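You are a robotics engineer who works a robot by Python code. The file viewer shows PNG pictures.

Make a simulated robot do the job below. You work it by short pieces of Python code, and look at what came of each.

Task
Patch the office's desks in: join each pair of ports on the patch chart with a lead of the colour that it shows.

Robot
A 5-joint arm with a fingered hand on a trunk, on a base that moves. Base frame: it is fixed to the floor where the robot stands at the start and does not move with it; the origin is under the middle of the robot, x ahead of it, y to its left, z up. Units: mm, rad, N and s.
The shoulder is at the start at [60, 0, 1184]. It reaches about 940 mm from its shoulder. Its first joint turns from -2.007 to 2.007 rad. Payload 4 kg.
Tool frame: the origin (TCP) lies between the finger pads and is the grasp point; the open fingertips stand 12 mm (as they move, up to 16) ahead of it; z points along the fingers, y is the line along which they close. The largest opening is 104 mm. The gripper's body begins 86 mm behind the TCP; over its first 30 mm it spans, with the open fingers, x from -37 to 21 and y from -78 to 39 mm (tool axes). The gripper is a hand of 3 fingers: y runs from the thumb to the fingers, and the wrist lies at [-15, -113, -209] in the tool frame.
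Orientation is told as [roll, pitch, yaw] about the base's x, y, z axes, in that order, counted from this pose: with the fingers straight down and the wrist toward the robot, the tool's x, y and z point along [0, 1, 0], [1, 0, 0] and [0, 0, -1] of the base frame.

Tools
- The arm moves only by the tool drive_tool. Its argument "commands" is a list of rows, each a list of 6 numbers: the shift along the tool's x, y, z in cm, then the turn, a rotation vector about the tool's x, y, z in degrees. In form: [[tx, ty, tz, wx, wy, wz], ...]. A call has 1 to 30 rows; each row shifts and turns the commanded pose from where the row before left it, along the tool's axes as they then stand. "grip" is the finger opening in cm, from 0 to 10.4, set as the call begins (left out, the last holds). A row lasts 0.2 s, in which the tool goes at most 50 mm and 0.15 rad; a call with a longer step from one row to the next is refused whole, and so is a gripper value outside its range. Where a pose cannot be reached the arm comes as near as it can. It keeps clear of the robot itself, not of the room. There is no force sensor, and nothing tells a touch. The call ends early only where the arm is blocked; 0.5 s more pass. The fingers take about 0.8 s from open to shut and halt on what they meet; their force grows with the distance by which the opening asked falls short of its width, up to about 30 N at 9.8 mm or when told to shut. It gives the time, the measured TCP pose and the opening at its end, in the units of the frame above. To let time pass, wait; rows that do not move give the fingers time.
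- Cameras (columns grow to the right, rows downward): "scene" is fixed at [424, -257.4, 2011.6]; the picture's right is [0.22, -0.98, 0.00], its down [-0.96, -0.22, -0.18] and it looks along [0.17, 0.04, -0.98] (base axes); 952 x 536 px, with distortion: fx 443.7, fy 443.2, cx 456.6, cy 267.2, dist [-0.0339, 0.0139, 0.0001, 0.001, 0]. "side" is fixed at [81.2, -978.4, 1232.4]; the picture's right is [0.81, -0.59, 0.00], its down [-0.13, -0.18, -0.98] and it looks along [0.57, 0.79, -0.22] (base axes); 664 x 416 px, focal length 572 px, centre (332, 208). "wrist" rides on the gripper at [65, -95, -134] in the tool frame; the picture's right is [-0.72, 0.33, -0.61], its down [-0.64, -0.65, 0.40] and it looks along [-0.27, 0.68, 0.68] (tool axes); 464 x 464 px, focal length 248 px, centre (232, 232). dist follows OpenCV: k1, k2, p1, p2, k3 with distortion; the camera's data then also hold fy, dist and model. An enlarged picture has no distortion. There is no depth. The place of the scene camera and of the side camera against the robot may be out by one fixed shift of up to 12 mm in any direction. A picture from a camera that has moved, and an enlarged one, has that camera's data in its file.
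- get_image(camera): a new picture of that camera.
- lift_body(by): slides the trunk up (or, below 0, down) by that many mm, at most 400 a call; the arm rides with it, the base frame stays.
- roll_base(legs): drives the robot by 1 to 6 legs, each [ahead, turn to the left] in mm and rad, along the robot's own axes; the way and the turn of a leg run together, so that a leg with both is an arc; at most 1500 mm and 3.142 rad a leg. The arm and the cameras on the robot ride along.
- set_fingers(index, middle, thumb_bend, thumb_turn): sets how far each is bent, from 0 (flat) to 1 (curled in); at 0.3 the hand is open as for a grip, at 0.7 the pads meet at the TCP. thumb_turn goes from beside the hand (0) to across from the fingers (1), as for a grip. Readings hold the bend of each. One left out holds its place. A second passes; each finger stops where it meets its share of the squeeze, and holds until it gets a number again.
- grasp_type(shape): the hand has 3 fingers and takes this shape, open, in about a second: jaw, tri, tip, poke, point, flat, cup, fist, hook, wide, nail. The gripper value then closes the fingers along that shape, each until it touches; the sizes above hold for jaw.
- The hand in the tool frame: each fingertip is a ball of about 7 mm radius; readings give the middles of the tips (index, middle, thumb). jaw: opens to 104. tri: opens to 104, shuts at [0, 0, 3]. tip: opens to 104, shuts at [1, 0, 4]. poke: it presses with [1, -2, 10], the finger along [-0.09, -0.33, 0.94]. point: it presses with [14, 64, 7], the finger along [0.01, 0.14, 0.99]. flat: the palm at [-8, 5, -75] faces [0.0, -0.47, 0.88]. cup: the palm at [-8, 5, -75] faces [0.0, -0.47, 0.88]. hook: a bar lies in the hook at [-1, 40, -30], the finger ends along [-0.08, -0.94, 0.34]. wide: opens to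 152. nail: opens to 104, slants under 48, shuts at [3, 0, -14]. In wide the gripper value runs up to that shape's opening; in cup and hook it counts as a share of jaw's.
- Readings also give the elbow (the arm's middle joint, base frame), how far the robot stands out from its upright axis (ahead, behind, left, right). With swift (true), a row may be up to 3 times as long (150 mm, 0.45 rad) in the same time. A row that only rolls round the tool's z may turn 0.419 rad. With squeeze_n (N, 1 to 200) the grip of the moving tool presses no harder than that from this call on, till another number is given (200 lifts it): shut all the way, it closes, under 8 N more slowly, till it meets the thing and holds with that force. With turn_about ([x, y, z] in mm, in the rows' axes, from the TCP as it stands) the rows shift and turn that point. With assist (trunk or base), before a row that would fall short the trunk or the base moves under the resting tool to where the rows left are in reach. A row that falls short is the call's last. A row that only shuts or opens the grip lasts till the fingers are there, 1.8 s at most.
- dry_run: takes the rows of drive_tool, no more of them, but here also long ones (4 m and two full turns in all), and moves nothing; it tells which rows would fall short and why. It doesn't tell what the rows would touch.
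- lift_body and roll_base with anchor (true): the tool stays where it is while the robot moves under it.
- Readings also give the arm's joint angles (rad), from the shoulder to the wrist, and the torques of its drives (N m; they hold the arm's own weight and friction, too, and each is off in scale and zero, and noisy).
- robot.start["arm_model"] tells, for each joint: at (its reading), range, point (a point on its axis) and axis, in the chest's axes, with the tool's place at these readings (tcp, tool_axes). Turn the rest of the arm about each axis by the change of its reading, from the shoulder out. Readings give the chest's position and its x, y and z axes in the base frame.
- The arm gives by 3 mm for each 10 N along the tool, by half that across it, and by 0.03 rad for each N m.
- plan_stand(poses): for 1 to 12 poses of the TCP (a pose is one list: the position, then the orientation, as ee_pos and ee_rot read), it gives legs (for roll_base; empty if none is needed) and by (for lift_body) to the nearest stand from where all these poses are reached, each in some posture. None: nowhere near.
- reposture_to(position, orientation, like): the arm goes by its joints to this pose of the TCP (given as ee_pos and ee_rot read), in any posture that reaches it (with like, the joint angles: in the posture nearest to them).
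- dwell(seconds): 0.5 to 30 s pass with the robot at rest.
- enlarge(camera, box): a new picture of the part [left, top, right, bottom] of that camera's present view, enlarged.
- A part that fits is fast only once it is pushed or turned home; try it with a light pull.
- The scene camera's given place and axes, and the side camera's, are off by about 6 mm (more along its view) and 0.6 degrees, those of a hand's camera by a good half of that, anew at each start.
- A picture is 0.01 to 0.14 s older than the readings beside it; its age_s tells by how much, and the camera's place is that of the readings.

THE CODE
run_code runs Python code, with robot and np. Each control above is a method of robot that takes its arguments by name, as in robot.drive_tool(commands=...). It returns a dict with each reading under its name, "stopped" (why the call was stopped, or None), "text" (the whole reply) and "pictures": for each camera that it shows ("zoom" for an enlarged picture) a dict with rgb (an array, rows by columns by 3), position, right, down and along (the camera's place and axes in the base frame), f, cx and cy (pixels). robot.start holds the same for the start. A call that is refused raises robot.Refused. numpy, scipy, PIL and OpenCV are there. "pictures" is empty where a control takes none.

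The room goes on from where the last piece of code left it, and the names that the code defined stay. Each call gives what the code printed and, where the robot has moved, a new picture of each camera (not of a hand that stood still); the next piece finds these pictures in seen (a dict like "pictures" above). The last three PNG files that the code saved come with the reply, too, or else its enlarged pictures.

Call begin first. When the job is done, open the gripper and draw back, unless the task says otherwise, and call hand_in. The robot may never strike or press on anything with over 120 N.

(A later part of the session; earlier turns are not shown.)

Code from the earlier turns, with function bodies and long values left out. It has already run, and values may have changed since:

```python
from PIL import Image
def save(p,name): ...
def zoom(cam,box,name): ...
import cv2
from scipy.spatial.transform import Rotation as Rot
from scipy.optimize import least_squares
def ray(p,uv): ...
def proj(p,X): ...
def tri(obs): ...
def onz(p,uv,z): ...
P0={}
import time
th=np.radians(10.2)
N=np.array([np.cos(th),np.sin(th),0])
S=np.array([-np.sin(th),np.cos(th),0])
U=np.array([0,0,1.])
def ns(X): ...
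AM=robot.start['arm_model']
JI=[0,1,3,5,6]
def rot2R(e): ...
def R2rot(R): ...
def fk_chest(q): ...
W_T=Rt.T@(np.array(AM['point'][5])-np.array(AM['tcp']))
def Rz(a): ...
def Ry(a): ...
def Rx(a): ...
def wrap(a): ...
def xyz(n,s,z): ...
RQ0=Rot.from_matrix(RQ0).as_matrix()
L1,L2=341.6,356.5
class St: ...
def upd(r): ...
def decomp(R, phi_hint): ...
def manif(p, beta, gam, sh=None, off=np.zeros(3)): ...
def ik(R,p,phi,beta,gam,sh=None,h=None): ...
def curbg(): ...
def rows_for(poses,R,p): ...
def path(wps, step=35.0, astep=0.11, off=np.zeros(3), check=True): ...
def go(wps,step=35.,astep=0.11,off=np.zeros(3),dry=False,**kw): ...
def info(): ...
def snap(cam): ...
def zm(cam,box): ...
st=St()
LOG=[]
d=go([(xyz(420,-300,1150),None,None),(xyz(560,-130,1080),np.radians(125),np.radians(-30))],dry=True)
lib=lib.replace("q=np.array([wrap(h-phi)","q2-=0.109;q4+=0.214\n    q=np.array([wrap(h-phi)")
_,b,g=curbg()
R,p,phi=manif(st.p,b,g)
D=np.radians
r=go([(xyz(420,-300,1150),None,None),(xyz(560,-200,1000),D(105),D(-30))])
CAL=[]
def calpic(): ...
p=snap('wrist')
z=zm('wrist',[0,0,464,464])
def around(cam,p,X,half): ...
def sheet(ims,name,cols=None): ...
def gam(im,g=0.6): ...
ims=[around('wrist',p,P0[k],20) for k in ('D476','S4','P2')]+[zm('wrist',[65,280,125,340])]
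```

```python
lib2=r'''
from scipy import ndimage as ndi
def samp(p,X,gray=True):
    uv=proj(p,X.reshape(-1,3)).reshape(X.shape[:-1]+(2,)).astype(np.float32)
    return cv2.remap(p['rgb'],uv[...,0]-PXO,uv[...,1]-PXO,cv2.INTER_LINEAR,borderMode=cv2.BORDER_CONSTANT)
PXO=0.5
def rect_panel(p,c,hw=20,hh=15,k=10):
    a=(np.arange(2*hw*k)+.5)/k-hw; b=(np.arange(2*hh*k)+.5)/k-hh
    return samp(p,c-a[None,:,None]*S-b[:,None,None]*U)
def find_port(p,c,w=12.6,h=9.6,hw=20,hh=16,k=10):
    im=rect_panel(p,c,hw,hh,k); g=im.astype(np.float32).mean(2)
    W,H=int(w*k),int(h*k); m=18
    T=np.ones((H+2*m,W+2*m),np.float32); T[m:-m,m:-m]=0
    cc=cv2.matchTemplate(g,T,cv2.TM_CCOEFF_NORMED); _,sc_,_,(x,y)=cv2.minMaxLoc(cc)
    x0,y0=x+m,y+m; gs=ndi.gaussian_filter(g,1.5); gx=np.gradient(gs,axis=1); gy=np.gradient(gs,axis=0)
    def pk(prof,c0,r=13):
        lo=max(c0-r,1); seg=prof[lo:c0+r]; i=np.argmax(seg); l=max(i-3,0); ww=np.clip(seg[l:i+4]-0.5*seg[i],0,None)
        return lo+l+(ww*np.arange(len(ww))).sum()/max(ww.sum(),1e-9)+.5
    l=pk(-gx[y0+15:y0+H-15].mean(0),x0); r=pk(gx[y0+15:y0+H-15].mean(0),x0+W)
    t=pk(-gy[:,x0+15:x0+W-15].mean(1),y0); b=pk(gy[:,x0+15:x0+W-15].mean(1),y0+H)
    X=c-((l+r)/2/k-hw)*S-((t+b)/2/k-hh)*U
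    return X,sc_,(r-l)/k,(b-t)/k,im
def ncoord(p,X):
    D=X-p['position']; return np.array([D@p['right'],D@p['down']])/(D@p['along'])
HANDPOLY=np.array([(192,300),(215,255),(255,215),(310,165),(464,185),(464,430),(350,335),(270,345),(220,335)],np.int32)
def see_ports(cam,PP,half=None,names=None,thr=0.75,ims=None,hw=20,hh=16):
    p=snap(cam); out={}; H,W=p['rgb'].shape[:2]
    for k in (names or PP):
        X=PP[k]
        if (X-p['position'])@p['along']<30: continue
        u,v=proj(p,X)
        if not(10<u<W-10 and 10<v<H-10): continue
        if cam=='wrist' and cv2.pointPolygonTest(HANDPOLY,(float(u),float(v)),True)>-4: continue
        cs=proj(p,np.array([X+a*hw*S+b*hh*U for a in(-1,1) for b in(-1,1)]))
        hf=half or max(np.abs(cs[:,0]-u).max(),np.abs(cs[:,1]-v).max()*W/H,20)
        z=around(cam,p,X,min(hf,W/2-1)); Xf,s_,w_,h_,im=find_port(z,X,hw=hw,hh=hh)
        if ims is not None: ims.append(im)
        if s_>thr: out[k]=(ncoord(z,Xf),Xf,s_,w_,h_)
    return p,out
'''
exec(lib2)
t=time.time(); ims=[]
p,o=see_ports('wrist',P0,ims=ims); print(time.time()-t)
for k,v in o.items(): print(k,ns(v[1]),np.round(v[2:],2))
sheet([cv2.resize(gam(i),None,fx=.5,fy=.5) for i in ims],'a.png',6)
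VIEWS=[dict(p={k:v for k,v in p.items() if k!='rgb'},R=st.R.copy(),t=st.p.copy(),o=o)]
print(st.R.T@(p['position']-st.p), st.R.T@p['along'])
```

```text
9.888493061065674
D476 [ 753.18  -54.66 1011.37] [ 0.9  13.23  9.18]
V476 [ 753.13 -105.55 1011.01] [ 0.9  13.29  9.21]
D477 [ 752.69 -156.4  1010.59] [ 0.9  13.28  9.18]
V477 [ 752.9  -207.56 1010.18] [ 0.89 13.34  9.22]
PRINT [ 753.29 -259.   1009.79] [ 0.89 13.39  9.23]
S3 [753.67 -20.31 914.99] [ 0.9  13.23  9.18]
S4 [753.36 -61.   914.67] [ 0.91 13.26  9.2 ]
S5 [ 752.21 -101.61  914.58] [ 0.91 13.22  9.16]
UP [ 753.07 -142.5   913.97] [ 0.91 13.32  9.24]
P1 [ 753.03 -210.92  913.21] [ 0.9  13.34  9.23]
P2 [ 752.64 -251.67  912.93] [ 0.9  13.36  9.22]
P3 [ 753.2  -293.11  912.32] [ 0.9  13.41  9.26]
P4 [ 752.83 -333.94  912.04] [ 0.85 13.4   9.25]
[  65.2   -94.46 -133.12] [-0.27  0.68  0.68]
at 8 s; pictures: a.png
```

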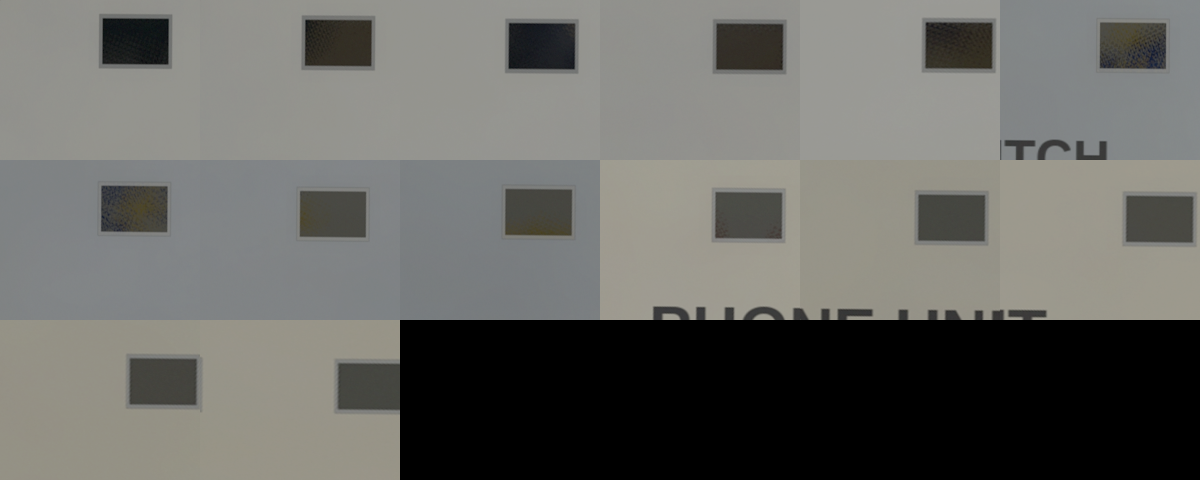

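```python
UPN=['D475','V475','D476','V476','D477','V477','PRINT','WLAN','DOOR']; SWN=['S1','S2','S3','S4','S5','UP']; PHN=['P1','P2','P3','P4','LAN']
def layout(x):
    # n0,s0,z0 of D477 ; yaw offset; lower z, switch s0, phone s0, lower dn
    Q=Rz(x[3]); c=xyz(*x[:3]); PP={}
    for i,k in enumerate(UPN): PP[k]=c+Q@(S*(4-i)*50.)
    for i,k in enumerate(SWN): PP[k]=c+Q@(S*(x[5]-40.*i)+N*x[7])+U*x[4]
    for i,k in enumerate(PHN): PP[k]=c+Q@(S*(x[6]-40.*i)+N*x[7])+U*x[4]
    return PP
XL=np.array([747,-152,1010,0,-95,213,-53.5,0.]); PP=layout(XL)
lib2=lib2.replace('w=12.6,h=9.6','w=13.0,h=9.0'); exec(lib2)
def addview():
    p,o=see_ports('wrist',PP); VIEWS.append(dict(p={k:v for k,v in p.items() if k!='rgb'},R=st.R.copy(),t=st.p.copy(),o=o)); info()
    print({k:np.round(ns(v[1]-PP[k])[1:],1).tolist() for k,v in o.items()}); return p
ims=[]
for wp in [(xyz(600,-60,1010),D(110),D(20)),(xyz(620,-100,1000),D(125),D(-60)),(xyz(640,-380,1010),D(115),D(-20)),(xyz(620,60,1000),D(112),D(-45)),(xyz(620,-200,1030),D(115),D(75))]:
    go([wp]); print(st.err,st.rerr*1000); ims.append(addview())
sheet(ims,'a.png',3)
```

```text
[ 1.06 -0.1   0.3 ] [ 4.68  6.83 -5.29]
t 9.5 tcp(nsz) [ 601.02  -60.28 1010.3 ] phi,beta,gam [  2.06 110.38  20.3 ] base [   0.68    2.11 1183.7 ] h -0.1 open 16.3 q [-0.04  0.55  2.34 -0.97  0.35]
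{'D475': [-3.5, 4.0], 'V475': [-3.4, 3.4], 'D476': [-3.6, 2.8], 'V476': [-4.1, 2.1], 'S1': [-2.5, 4.4], 'S2': [-2.6, 3.7], 'S3': [-2.5, 3.1], 'S4': [-2.8, 2.4], 'S5': [-3.1, 1.7]}
[-0.71  0.83  0.1 ] [ -4.56 -11.     3.2 ]
t 12.8 tcp(nsz) [ 619.45  -99.06 1000.1 ] phi,beta,gam [  3.48 124.39 -60.36] base [   0.68    2.11 1183.7 ] h -0.1 open 16.3 q [-0.06  0.52  2.17 -0.51 -1.05]
{'D475': [-4.3, 3.0], 'V475': [-4.2, 2.6], 'PRINT': [-6.9, 0.5], 'WLAN': [-8.1, 0.1], 'DOOR': [-9.5, -0.3], 'S1': [-3.9, 3.3], 'S2': [-3.7, 2.8], 'S3': [-3.6, 2.3], 'S4': [-3.7, 1.8], 'S5': [-3.9, 1.3], 'UP': [-4.2, 0.8], 'P1': [-5.7, -0.1], 'P2': [-6.4, -0.5], 'P3': [-7.4, -1.1], 'P4': [-8.4, -1.6], 'LAN': [-9.6, -2.1]}
[ 0.42 -0.54 -1.  ] [ 7.61  7.21 -3.08]
t 15.2 tcp(nsz) [ 640.32 -380.61 1009.  ] phi,beta,gam [-22.48 115.55 -19.73] base [   0.68    2.11 1183.7 ] h -0.1 open 16.3 q [ 0.39  0.73  1.78 -0.5  -0.34]
{'PRINT': [-2.7, 2.8], 'WLAN': [-2.8, 2.3], 'DOOR': [-3.1, 1.8], 'P3': [-2.4, 2.7], 'P4': [-2.5, 2.2], 'LAN': [-2.8, 1.5]}
[-1.18 -1.14 -2.1 ] [-6.55  2.4   0.82]
t 18.3 tcp(nsz) [618.64  59.08 997.9 ] phi,beta,gam [ 18.8  112.25 -45.34] base [   0.68    2.11 1183.7 ] h -0.1 open 16.3 q [-0.33  0.58  2.26 -0.88 -0.79]
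{'D476': [-5.7, 0.0], 'V476': [-6.3, -0.4], 'D477': [-7.2, -0.9], 'S1': [-4.2, 1.0], 'S2': [-4.4, 0.5], 'S3': [-4.6, -0.0], 'S4': [-5.0, -0.5], 'S5': [-5.5, -1.1], 'UP': [-6.1, -1.6]}
[-1.52 -0.25  0.6 ] [-0.65 -3.24 -0.01]
t 23.2 tcp(nsz) [ 618.46 -199.98 1030.6 ] phi,beta,gam [-12.11 114.81  75.  ] base [   0.68    2.11 1183.7 ] h -0.1 open 16.3 q [ 0.21  0.59  2.21 -0.79  1.31]
{'D476': [-2.1, 4.6], 'V476': [-2.0, 3.9], 'D477': [-2.0, 3.1], 'V477': [-2.2, 2.4], 'PRINT': [-2.4, 1.8], 'WLAN': [-2.8, 1.0], 'DOOR': [-3.3, 0.3], 'S4': [-1.2, 4.8], 'S5': [-1.0, 4.2], 'UP': [-1.0, 3.6]}
at 23 s; pictures: scene, wrist, side, a.png
```

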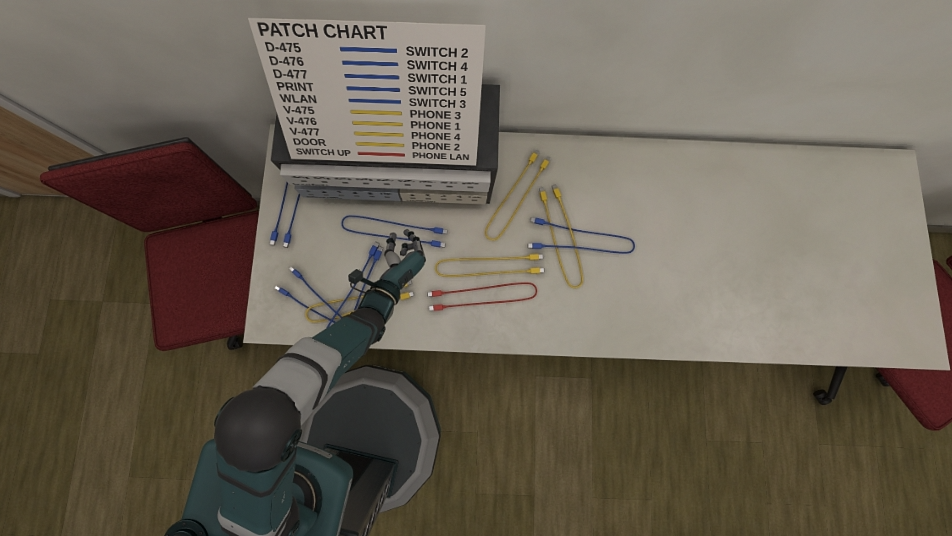

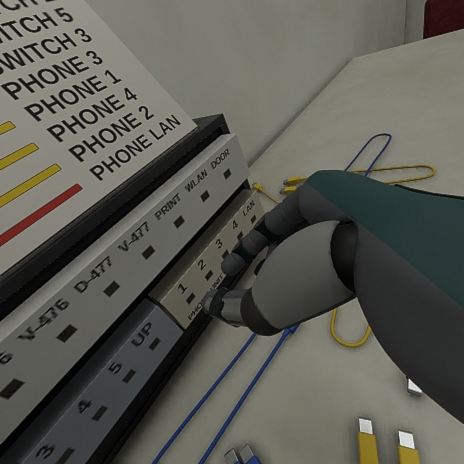

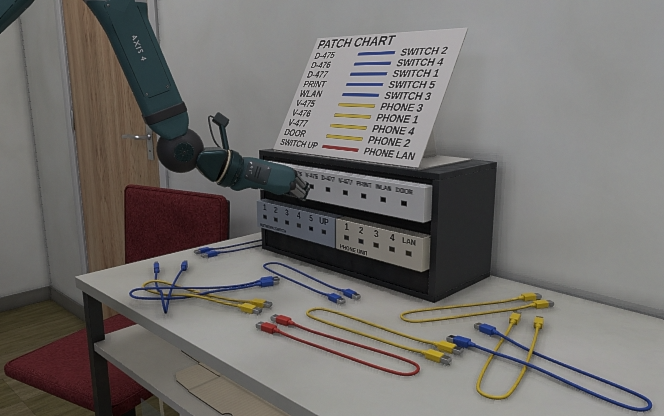

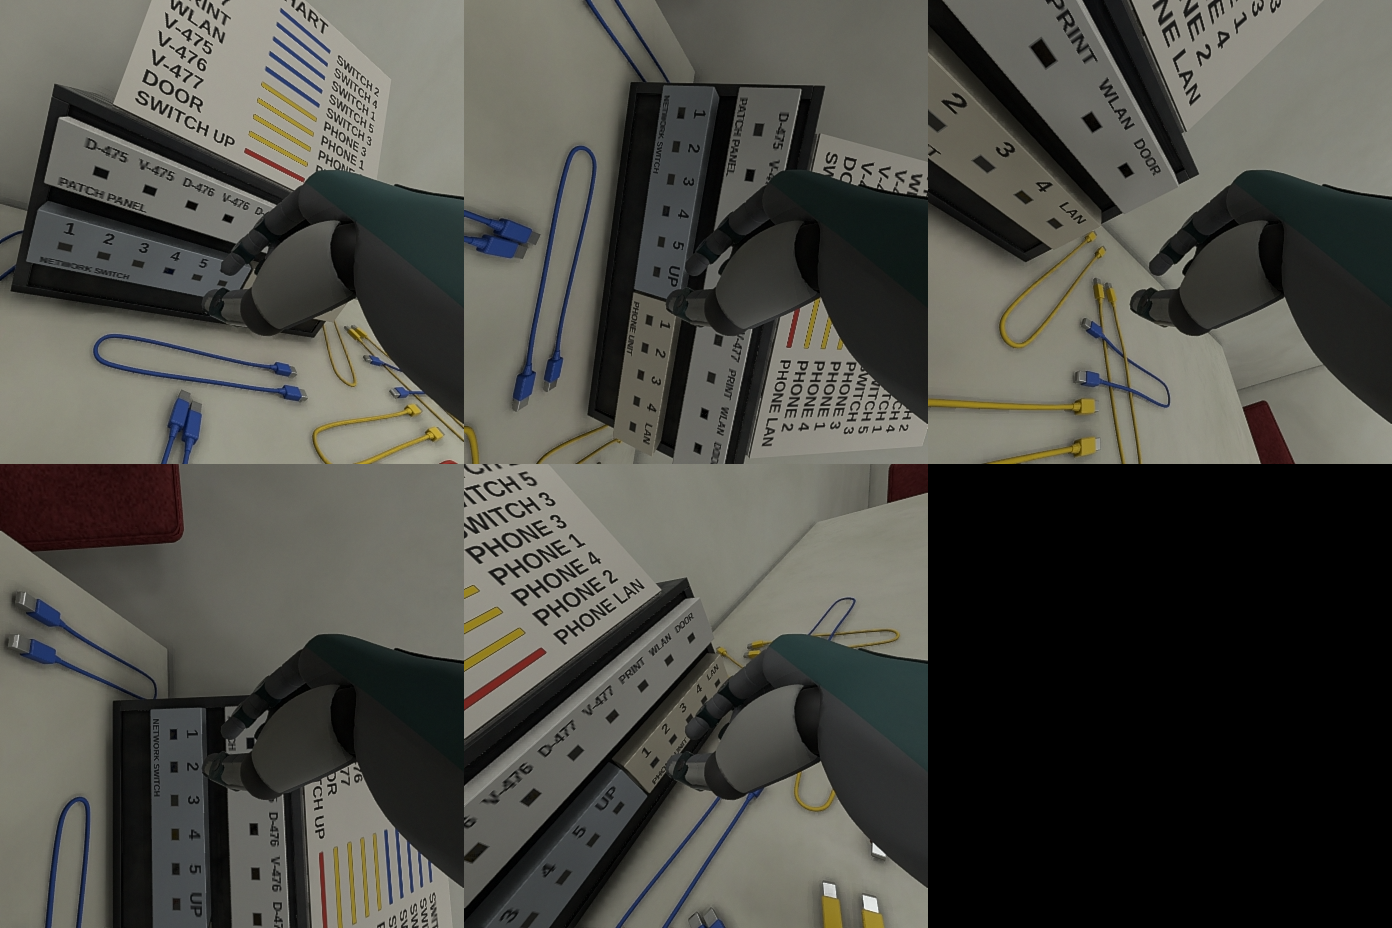

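```python
def camR(p): return np.array([p['right'],p['down'],p['along']]).T
HR0=Rot.from_matrix([v['R'].T@camR(v['p']) for v in VIEWS]).mean().as_matrix(); HT0=np.mean([v['R'].T@(v['p']['position']-v['t']) for v in VIEWS],0)
print(HT0,[np.round(v['R'].T@(v['p']['position']-v['t'])-HT0,2) for v in VIEWS],[np.round(1000*Rot.from_matrix(v['R'].T@camR(v['p'])@HR0.T).as_rotvec(),1) for v in VIEWS])
def ba(sp=0.4,sr=0.002,ff=False):
    nv=len(VIEWS)
    def res(x):
        PP=layout(x[:8]); hr=HR0@Rot.from_rotvec(x[8:11]).as_matrix(); ht=HT0+x[11:14]; out=[x[8:11]/0.01,x[11:14]/4,[x[14]/(0.01 if ff else 1e-6)]]
        for i,v in enumerate(VIEWS):
            d=x[15+6*i:21+6*i]; R=Rot.from_rotvec(d[:3]).as_matrix()@v['R']; t=v['t']+d[3:]
            Rc=R@hr; tc=t+R@ht; out+=[d[:3]/sr,d[3:]/sp]
            for k,o in v['o'].items():
                if i==0 and k=='P4': continue
                c=Rc.T@(PP[k]-tc); out.append((c[:2]/c[2]*(1+x[14])-o[0])/0.0003)
        return np.concatenate(out)
    s=least_squares(res,np.r_[XL,np.zeros(7+6*nv)],x_scale='jac'); cov=np.linalg.inv(s.jac.T@s.jac)
    print('cost',2*s.cost,len(s.fun),'layout',s.x[:8],np.degrees(s.x[3]),'sd',np.sqrt(np.diag(cov))[:15]); print('he',s.x[8:11]*1000,s.x[11:14],s.x[14]*100)
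    print(s.x[15:].reshape(-1,6)*[1000,1000,1000,1,1,1]); return s
s=ba(ff=True); s=ba()
```

```text
[  65.47  -94.86 -133.72] [array([-0.27,  0.4 ,  0.6 ]), array([ 0.85, -0.03, -1.51]), array([-0.6 , -0.2 , -0.78]), array([-0.63, -0.33, -0.23]), array([0.44, 1.04, 0.21]), array([ 0.2 , -0.89,  1.71])] [array([ 0.2, -1. , -1.3]), array([-1. ,  0.4, -0.2]), array([-0.4,  0.3, -0.3]), array([-1.4,  0.6, -0. ]), array([ 0.6, -0.7,  1. ]), array([1.9, 0.3, 0.9])]
cost 29.160858865703343 167 layout [ 749.51 -157.07 1009.5    -0.01  -94.98  213.    -53.96    0.06] -0.30382236897084147 sd [0.71 0.36 0.5  0.   0.04 0.04 0.07 0.14 0.   0.   0.   0.32 0.53 0.8  0.  ]
he [ 5.51  1.13 -8.37] [-1.63  1.33  4.37] 0.007998939323203787
[[-0.43 -0.92 -1.2  -0.06 -0.15  0.09]
 [-0.47 -0.67  1.21 -0.25 -0.14  0.47]
 [-0.06  0.26  0.25  0.15 -0.1   0.23]
 [ 0.02 -0.27 -0.12 -0.51  0.08  0.37]
 [-0.65  0.68  0.05 -0.28  0.25 -0.59]
 [ 0.72  0.07 -0.47  0.96  0.06 -0.57]]
cost 29.166595077067555 167 layout [ 749.52 -157.07 1009.5    -0.01  -94.98  213.    -53.96    0.06] -0.3040319423364363 sd [0.71 0.36 0.5  0.   0.04 0.03 0.07 0.13 0.   0.   0.   0.3  0.5  0.77 0.  ]
he [ 5.52  1.13 -8.36] [-1.64  1.34  4.39] 7.172730161375429e-09
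[[-0.42 -0.92 -1.18 -0.06 -0.16  0.09]
 [-0.46 -0.67  1.22 -0.25 -0.14  0.47]
 [-0.06  0.26  0.25  0.15 -0.1   0.23]
 [ 0.02 -0.28 -0.11 -0.52  0.09  0.37]
 [-0.65  0.67  0.05 -0.28  0.25 -0.59]
 [ 0.73  0.09 -0.47  0.96  0.06 -0.57]]
at 23 s; pictures: none, as the robot has not moved
```

```python
HR=HR0@Rot.from_rotvec(s.x[8:11]).as_matrix(); HT=HT0+s.x[11:14]
PP=layout(s.x[:8]); th+=s.x[3]; N=np.array([np.cos(th),np.sin(th),0]); S=np.array([-np.sin(th),np.cos(th),0])
for k in PP: print(k,ns(PP[k]),end='; ')
CORR={}
lib3=r'''
def fix(cam,p):
    p=dict(p); Rc=camR(p); t=np.array(p['position'],float)
    if cam=='wrist':
        Ra=Rc@HR0.T; ta=t-Ra@HT0
        R=Rot.from_matrix([Ra,st.R]).mean().as_matrix(); tt=0.35*ta+0.65*st.p
        Rc=R@HR; t=tt+R@HT; p['toolR']=R; p['toolp']=tt
    elif cam in CORR:
        Rc=Rot.from_rotvec(CORR[cam][:3]).as_matrix()@Rc; t=t+CORR[cam][3:]
    p['right'],p['down'],p['along']=Rc.T; p['position']=t; p['cam']=cam
    return p
def snap(cam):
    return fix(cam,robot.get_image(camera=cam)['pictures'][cam])
def zm(cam,box):
    return fix(cam,robot.enlarge(camera=cam,box=[float(b) for b in box])['pictures']['zoom'])
'''
exec(lib3)
RED=np.array([519.,-187.7,827])+np.array([-3,-5,3])
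PV=[]
for wp in [(xyz(560,-300,960),D(160),D(0)),(xyz(560,-330,900),D(140),D(90))]:
    go([wp]); info(); p=snap('wrist'); z=around('wrist',p,RED,40); PV.append(z)
sheet([cv2.resize(gam(z),None,fx=1.5,fy=1.5) for z in PV],'a.png')
```

```text
D475 [ 750.34   46.9  1009.5 ]; V475 [ 750.34   -3.1  1009.5 ]; D476 [ 750.34  -53.1  1009.5 ]; V476 [ 750.34 -103.1  1009.5 ]; D477 [ 750.34 -153.1  1009.5 ]; V477 [ 750.34 -203.1  1009.5 ]; PRINT [ 750.34 -253.1  1009.5 ]; WLAN [ 750.34 -303.1  1009.5 ]; DOOR [ 750.34 -353.1  1009.5 ]; S1 [750.4   59.91 914.51]; S2 [750.4   19.91 914.51]; S3 [750.4  -20.09 914.51]; S4 [750.4  -60.09 914.51]; S5 [ 750.4  -100.09  914.51]; UP [ 750.4  -140.09  914.51]; P1 [ 750.4  -207.06  914.51]; P2 [ 750.4  -247.06  914.51]; P3 [ 750.4  -287.06  914.51]; P4 [ 750.4  -327.06  914.51]; LAN [ 750.4  -367.06  914.51]; t 26.5 tcp(nsz) [ 560.89 -299.96  959.2 ] phi,beta,gam [-21.74 160.19  -0.16] base [   0.67    2.12 1183.7 ] h -0.1 open 16.3 q [0.38 0.72 1.62 0.45 0.  ]
t 30.1 tcp(nsz) [ 561.17 -329.24  900.5 ] phi,beta,gam [-26.2  140.08  90.22] base [   0.67    2.12 1183.7 ] h -0.1 open 16.3 q [ 0.45  0.81  1.98 -0.34  1.58]
at 30 s; pictures: scene, wrist, side, a.png
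```

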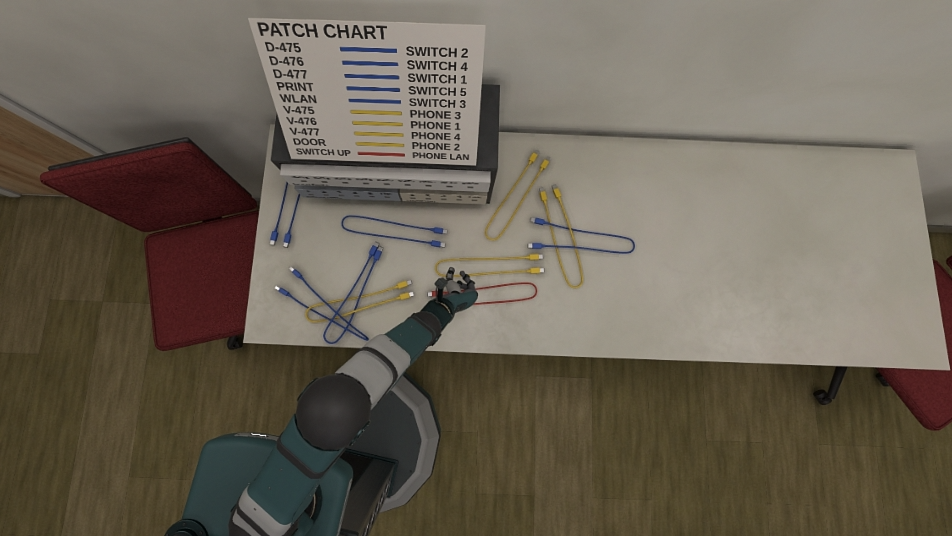

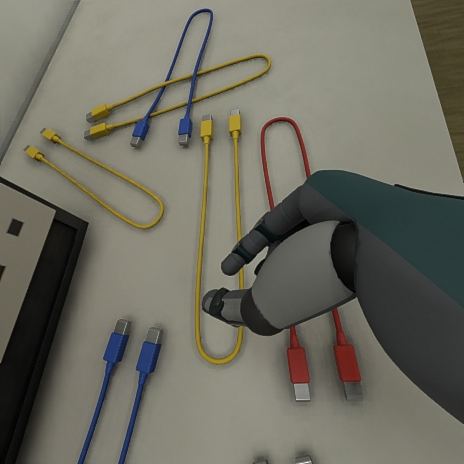

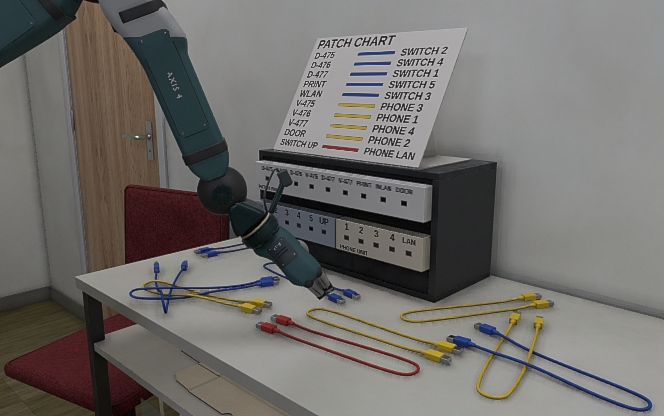

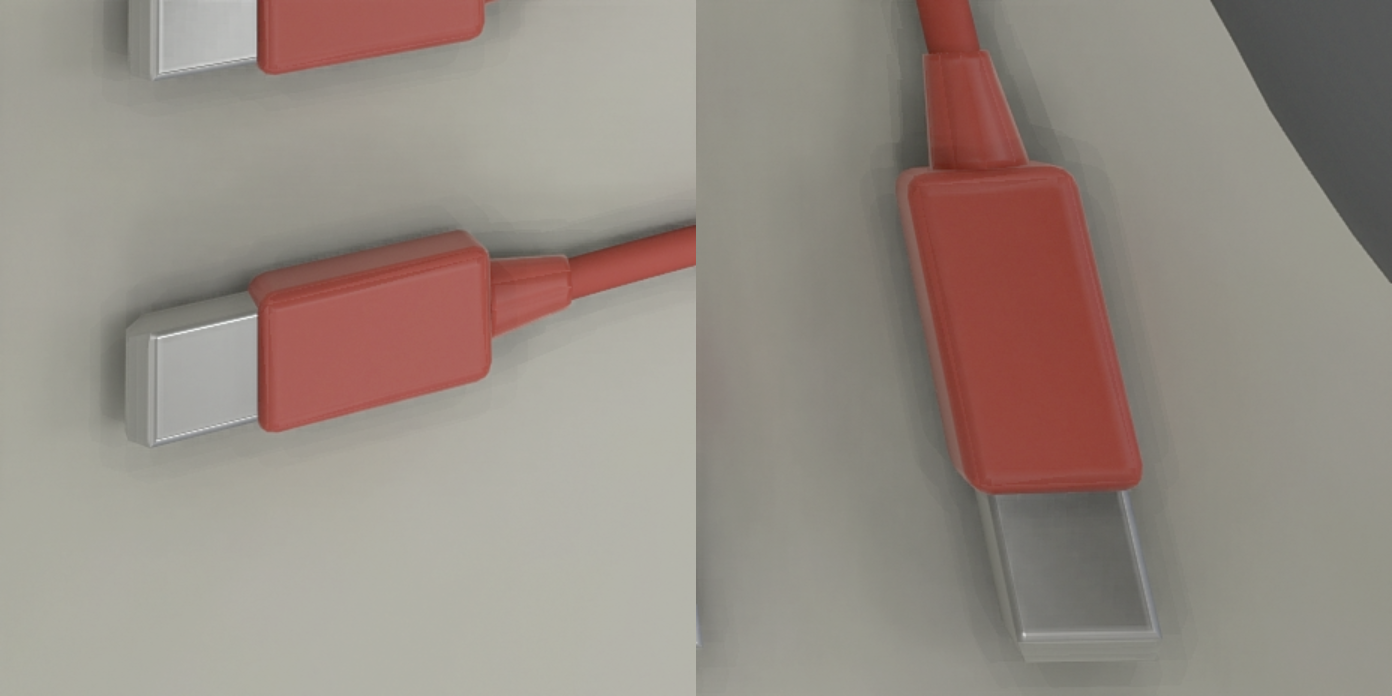

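```python
a,b=PV
for u1,u2 in [((156,337),(326,633)),((154,441),(456,631)),((151,331),(325,640)),((150,447),(463,637)),((126,327),(329,661)),((128,440),(459,656))]:
    X,e=tri([(a,np.array(u1)/1.5),(b,np.array(u2)/1.5)]); print(ns(X),np.round(e,2))
lib4=r'''
from scipy.spatial import ConvexHull
DIM=dict(L=26.,W=16.,H=12.,r=1.5,bl=11.,b0=4.5,b1=2.8,nl=15.,nw=12.,nh=8.)
_d=np.array([[np.cos(a)*np.cos(e),np.sin(a)*np.cos(e),np.sin(e)] for a in np.linspace(0,np.pi/2,4) for e in np.linspace(0,np.pi/2,4)[:-1]]+[[0,0,1]])
_sg=np.array([[i,j,k] for i in(-1,1) for j in(-1,1) for k in(-1,1)])
def parts(d=None):
    # plug frame: origin at the middle of the body, x toward the nose, z up
    d=d or DIM; h=np.array([d['L'],d['W'],d['H']])/2-d['r']
    body=(_sg[:,None,:]*(h+d['r']*_d)[None]).reshape(-1,3)
    a=np.linspace(0,2*np.pi,16,endpoint=False); c=np.c_[0*a,np.cos(a),np.sin(a)]
    boot=np.r_[c*d['b0']+[-d['L']/2,0,0],c*d['b1']+[-d['L']/2-d['bl'],0,0]]
    x0=d['L']/2; w=d['nw']/2; hh=d['nh']/2; ch=d.get('ch',2.); cz=d.get('cz',1.5); cy=d.get('cy',0.)
    nose=np.array([[x,sy*ww,sz*zz] for x,ww,zz in[(x0,w,hh),(x0+d['nl']-ch,w,hh),(x0+d['nl'],w-cy,hh-cz)] for sy in(-1,1) for sz in(-1,1)])
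    return body,boot,nose
def hull2(uv):
    return uv[cv2.convexHull(uv.astype(np.float32),returnPoints=False)[:,0]]
def sdist(H,pts):
    E=np.roll(H,-1,0)-H; Ln=np.linalg.norm(E,axis=1); k=Ln>1e-6; H=H[k];E=E[k];Ln=Ln[k]
    Nn=np.c_[E[:,1],-E[:,0]]/Ln[:,None]
    if ((H.mean(0)-H)*Nn).sum(1).mean()>0: Nn=-Nn
    return (pts@Nn.T-(H*Nn).sum(1)).max(1)
def colscore(rgb,col):
    f=cv2.GaussianBlur(rgb.astype(np.float32),(0,0),0.8); r,g,b=f[...,0],f[...,1],f[...,2]; t=r+g+b+25
    if col=='r': return (r-g)/t/0.16
    if col=='b': return (b-(g+r)/2)/t/0.13-np.clip((g-b)/t*20,0,9)
    if col=='y': return ((r+g)/2-b)/t/0.19-np.clip((r-1.5*g)/t*20,0,9)
def contour(p,col,every=3):
    sc_=colscore(p['rgb'],col); m=(sc_>1).astype(np.uint8); m=cv2.morphologyEx(m,cv2.MORPH_OPEN,np.ones((3,3),np.uint8))
    cs,_=cv2.findContours(m,cv2.RETR_EXTERNAL,cv2.CHAIN_APPROX_NONE); cs=[c[:,0] for c in cs if len(c)>40]
    if not cs: return np.zeros((0,2)),np.zeros((0,2)),m
    P=np.concatenate(cs)[::every]; H,W=m.shape
    P=P[(P[:,0]>2)&(P[:,1]>2)&(P[:,0]<W-3)&(P[:,1]<H-3)]
    mb=cv2.GaussianBlur(m.astype(np.float32),(0,0),2.5); gy,gx=np.gradient(mb); n=-np.c_[gx[P[:,1],P[:,0]],gy[P[:,1],P[:,0]]]; n/=np.linalg.norm(n,axis=1)[:,None]+1e-9
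    return P+0.5+0.5*n,n,m
def draw(p,R,t,g=0.7,sc=1.0,d=None,extra=None):
    im=cv2.resize(gam(p,g),None,fx=sc,fy=sc,interpolation=cv2.INTER_CUBIC).copy()
    for P_,c in zip(parts(d),[(0,255,0),(0,255,255),(255,0,255)]):
        H=hull2(proj(p,P_@R.T+t)); cv2.polylines(im,[np.round((H*sc-0.5)*16).astype(np.int32)],True,c,1,cv2.LINE_AA,4)
    if extra is not None:
        for u in extra: cv2.circle(im,(int(u[0]*sc),int(u[1]*sc)),1,(255,255,255),-1)
    return im
'''
exec(lib4)
keys=['L','W','H','r','bl','b0','b1']
C=[contour(z,'r')[0] for z in PV]
X0,_=tri([(a,(372/1.5,335/1.5)),(b,(320/1.5,330/1.5))]); print(ns(X0))
def res(x,sel=None):
    d=dict(DIM); d.update(zip(keys,x[6:13])); R=Rz(x[3])@Ry(x[4])@Rx(x[5]); B,T,_=parts(d); out=[]
    for i,(z,c) in enumerate(zip(PV,C)):
        t=x[:3]; c=c+(x[13:15] if i else 0)
        e=np.minimum(sdist(hull2(proj(z,B@R.T+t)),c),sdist(hull2(proj(z,T@R.T+t)),c)); out.append(e)
    return np.concatenate(out+[x[4:6]/0.01,x[13:15]/3])
x=np.r_[X0,D(102),0,0,[DIM[k] for k in keys],0,0]
for fs in (10,3,1): x=least_squares(res,x,loss='cauchy',f_scale=fs,x_scale=[1,1,1,.05,.05,.05]+[1]*9).x
print(ns(x[:3]),np.degrees(x[3:6]),dict(zip(keys,x[6:13].round(2))),x[13:])
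d=dict(DIM); d.update(zip(keys,x[6:13])); R=Rz(x[3])@Ry(x[4])@Rx(x[5])
sheet([draw(z,R,x[:3],sc=1.5,d=d) for z in PV],'a.png')
```

```text
[ 479.37 -257.06  834.62] [0.18 0.18]
[ 469.12 -258.47  834.44] [0.24 0.24]
[ 479.61 -256.49  833.96] [0.05 0.05]
[ 468.64 -258.14  834.62] [0.26 0.26]
[ 479.04 -254.32  830.19] [0.26 0.26]
[ 468.58 -256.2   831.67] [0.17 0.17]
[ 477.88 -280.06  834.6 ]
[ 478.44 -280.08  834.43] [109.22   2.77   0.89] {'L': np.float64(23.64), 'W': np.float64(13.21), 'H': np.float64(12.32), 'r': np.float64(0.04), 'bl': np.float64(38.73), 'b0': np.float64(3.93), 'b1': np.float64(0.0)} [-2.27  5.87]
at 30 s; pictures: a.png
```

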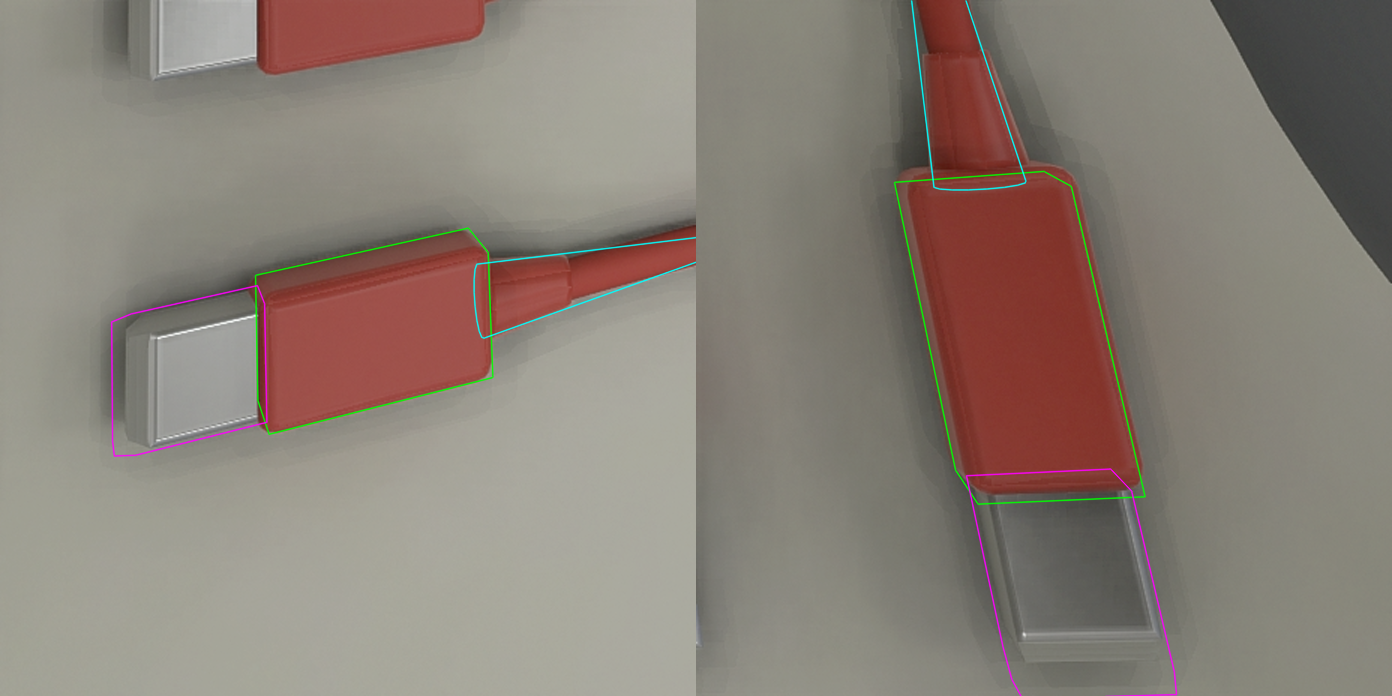

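```python
FO={}
for cam in ('side','scene'):
    ims=[]; p,o=see_ports(cam,PP,half=28 if cam=='side' else 40,ims=ims,thr=0.5,hw=30,hh=36 if cam=='scene' else 22); FO[cam]=(p,o)
    print(cam,{k:(np.round(ns(v[1]-PP[k])[1:],1).tolist(),round(v[2],2)) for k,v in o.items()})
    sheet([cv2.resize(gam(i),None,fx=.3,fy=.3) for i in ims],cam+'.png',7)
```

```text
side {'D475': ([-3.1, -3.7], 0.82), 'D476': ([-2.0, -3.5], 0.95), 'V476': ([-1.4, -3.5], 0.95), 'D477': ([-1.0, -3.4], 0.95), 'V477': ([-0.5, -3.3], 0.95), 'PRINT': ([0.2, -3.2], 0.95), 'WLAN': ([0.7, -3.2], 0.95), 'DOOR': ([1.2, -3.1], 0.95), 'S3': ([-2.7, -2.8], 0.97), 'S4': ([-2.2, -2.7], 0.97), 'S5': ([-1.7, -2.6], 0.97), 'UP': ([-1.3, -2.6], 0.97), 'P1': ([-0.5, -2.5], 0.96), 'P2': ([-0.3, -2.4], 0.96), 'P3': ([0.3, -2.4], 0.96), 'P4': ([0.7, -2.3], 0.96), 'LAN': ([1.1, -2.3], 0.96)}
scene {'D475': ([15.2, -11.5], 0.92), 'V475': ([14.5, -10.8], 0.92), 'D476': ([13.8, -9.4], 0.92), 'V476': ([13.3, -8.6], 0.91), 'D477': ([12.6, -7.2], 0.93), 'V477': ([12.4, -6.3], 0.93), 'PRINT': ([12.2, -5.6], 0.93), 'WLAN': ([12.1, -4.3], 0.92), 'DOOR': ([12.2, -3.1], 0.93), 'S1': ([15.7, -12.6], 0.95), 'S2': ([15.1, -11.8], 0.95), 'S3': ([14.6, -11.1], 0.95), 'S4': ([14.1, -10.2], 0.91), 'S5': ([13.7, -9.3], 0.91), 'UP': ([13.1, -8.0], 0.92), 'P1': ([12.7, -6.9], 0.94), 'P2': ([12.5, -5.9], 0.94), 'P3': ([12.4, -5.2], 0.94), 'P4': ([12.4, -3.7], 0.95), 'LAN': ([12.5, -2.8], 0.94)}
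at 30 s; pictures: side.png, scene.png
```

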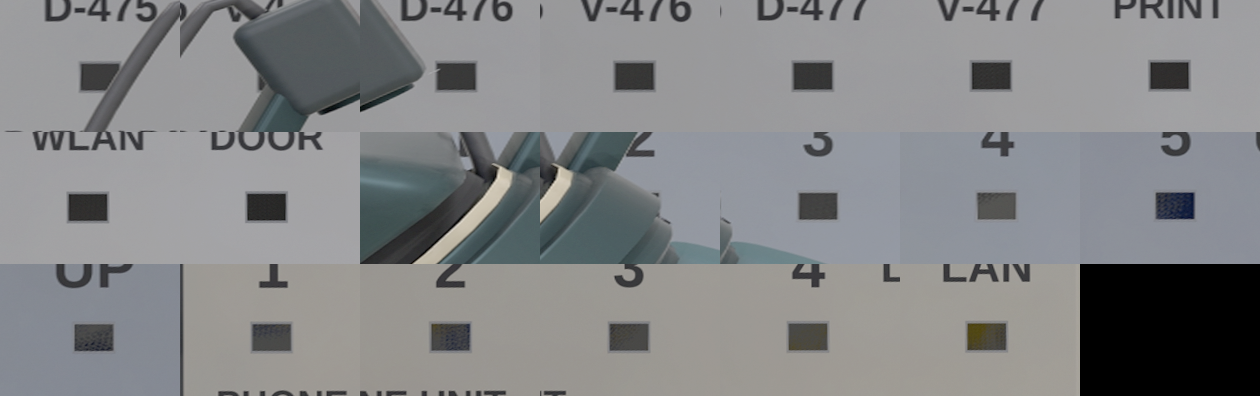

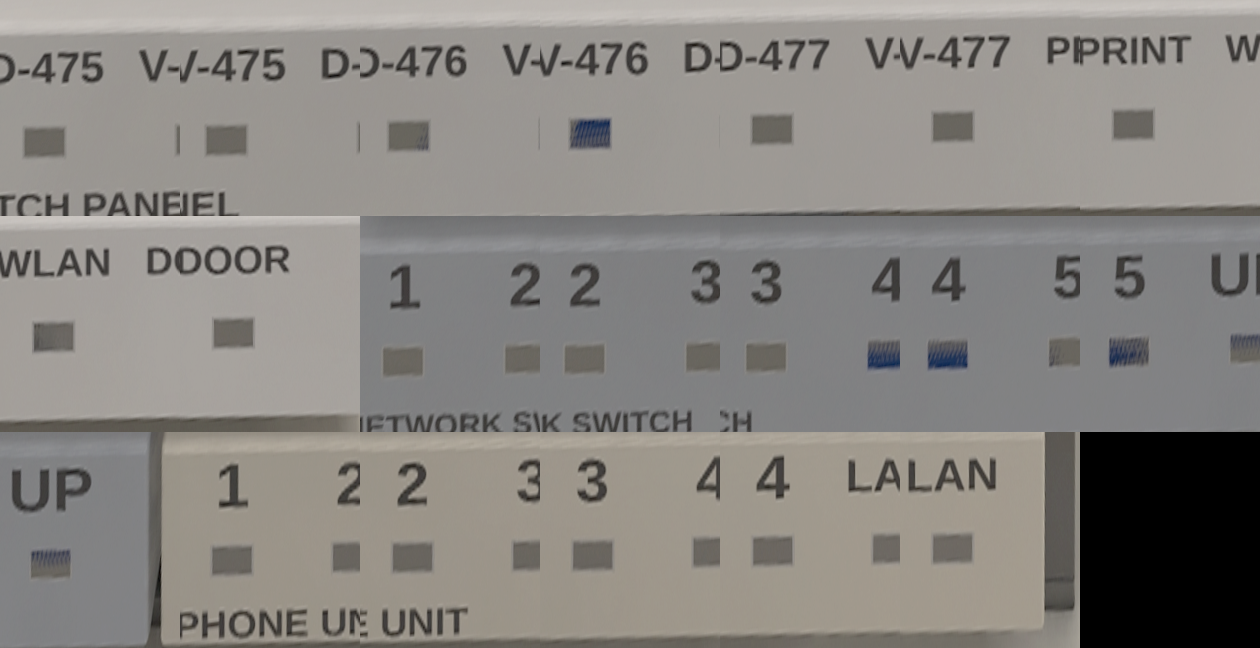

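```python
for cam,(p,o) in FO.items():
    def res(x):
        Rc=Rot.from_rotvec(x[:3]).as_matrix()@camR(p); t=p['position']+x[3:]; out=[x[:3]/0.008,x[3:]/8]
        for k,v in o.items():
            if cam=='side' and k=='D475': continue
            c=Rc.T@(PP[k]-t); out.append((c[:2]/c[2]-v[0])/0.0001)
        return np.concatenate(out)
    s_=least_squares(res,np.zeros(6),x_scale='jac'); CORR[cam]=s_.x; print(cam,s_.x[:3]*1000,s_.x[3:],2*s_.cost,len(s_.fun),np.sqrt(np.diag(np.linalg.inv(s_.jac.T@s_.jac)))*[1e3,1e3,1e3,1,1,1])
sd=snap('side'); sc=snap('scene')
z3=around('side',sd,X0,22); z4=around('scene',sc,X0,35)
VV=PV+[z3]
def near(z,R,t,c,d=None):
    # drop contour points of the cable and of other things
    B,T,_=parts(d); e=np.minimum(sdist(hull2(proj(z,B@R.T+t)),c),sdist(hull2(proj(z,T@R.T+t)),c)); k=z['f']/((t-z['position'])@z['along'])
    return e/k
DIM.update(L=24,W=14,H=11,r=1.3,bl=9,b0=4.2,b1=2.4,nl=13,nw=11.5,nh=8)
x=np.r_[X0-[0,0,4],D(109),0,0,[DIM[k] for k in keys],0,0,0,0]
C=[contour(z,'r')[0] for z in VV]
def unpack(x):
    d=dict(DIM); d.update(zip(keys,x[6:13])); return Rz(x[3])@Ry(x[4])@Rx(x[5]),x[:3],d
def res(x):
    R,t,d=unpack(x); out=[]
    for i,(z,c) in enumerate(zip(VV,CS)):
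        out.append(near(z,R,t,c+(x[11+2*i:13+2*i] if i else 0),d))
    return np.concatenate(out+[x[4:6]/0.01,x[13:]/50,(x[6:13]-[DIM[k] for k in keys])*[.05,.05,.05,.3,2,.3,.3]])
for gate in (3,1.5,.7,.4):
    R,t,d=unpack(x); CS=[c[np.abs(near(z,R,t,c+(x[11+2*i:13+2*i] if i else 0),d))<gate] for i,(z,c) in enumerate(zip(VV,C))]
    x=least_squares(res,x,loss='cauchy',f_scale=gate/3,x_scale=[1,1,1,.05,.05,.05]+[1]*7+[5]*4).x
R,t,d=unpack(x); print(ns(t),np.degrees(x[3:6]),d,x[13:])
sheet([draw(z,R,t,sc=1.3,d=d,extra=c) for z,c in zip(VV+[z4],CS+[None])],'a.png',2)
```

```text
side [2.23 0.57 2.41] [-3.71 -9.63  3.61] 3.9514943201948305 38 [0.39 0.91 0.7  1.03 0.33 0.91]
scene [-2.91 -1.22 -8.9 ] [-0.06 -5.76  4.27] 12.24002310366132 46 [0.48 0.55 0.26 0.6  0.56 0.31]
[ 479.55 -279.16  838.71] [109.23   2.63   0.01] {'L': np.float64(23.157739715510107), 'W': np.float64(12.84696196713897), 'H': np.float64(12.222749407609342), 'r': np.float64(0.08170664257502944), 'bl': np.float64(17.711389850808686), 'b0': np.float64(4.173610670575157), 'b1': np.float64(1.4387310229022778), 'nl': 13, 'nw': 11.5, 'nh': 8} [ -4.54  17.06  11.42 -83.65]
at 30 s; pictures: none, as the robot has not moved
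```

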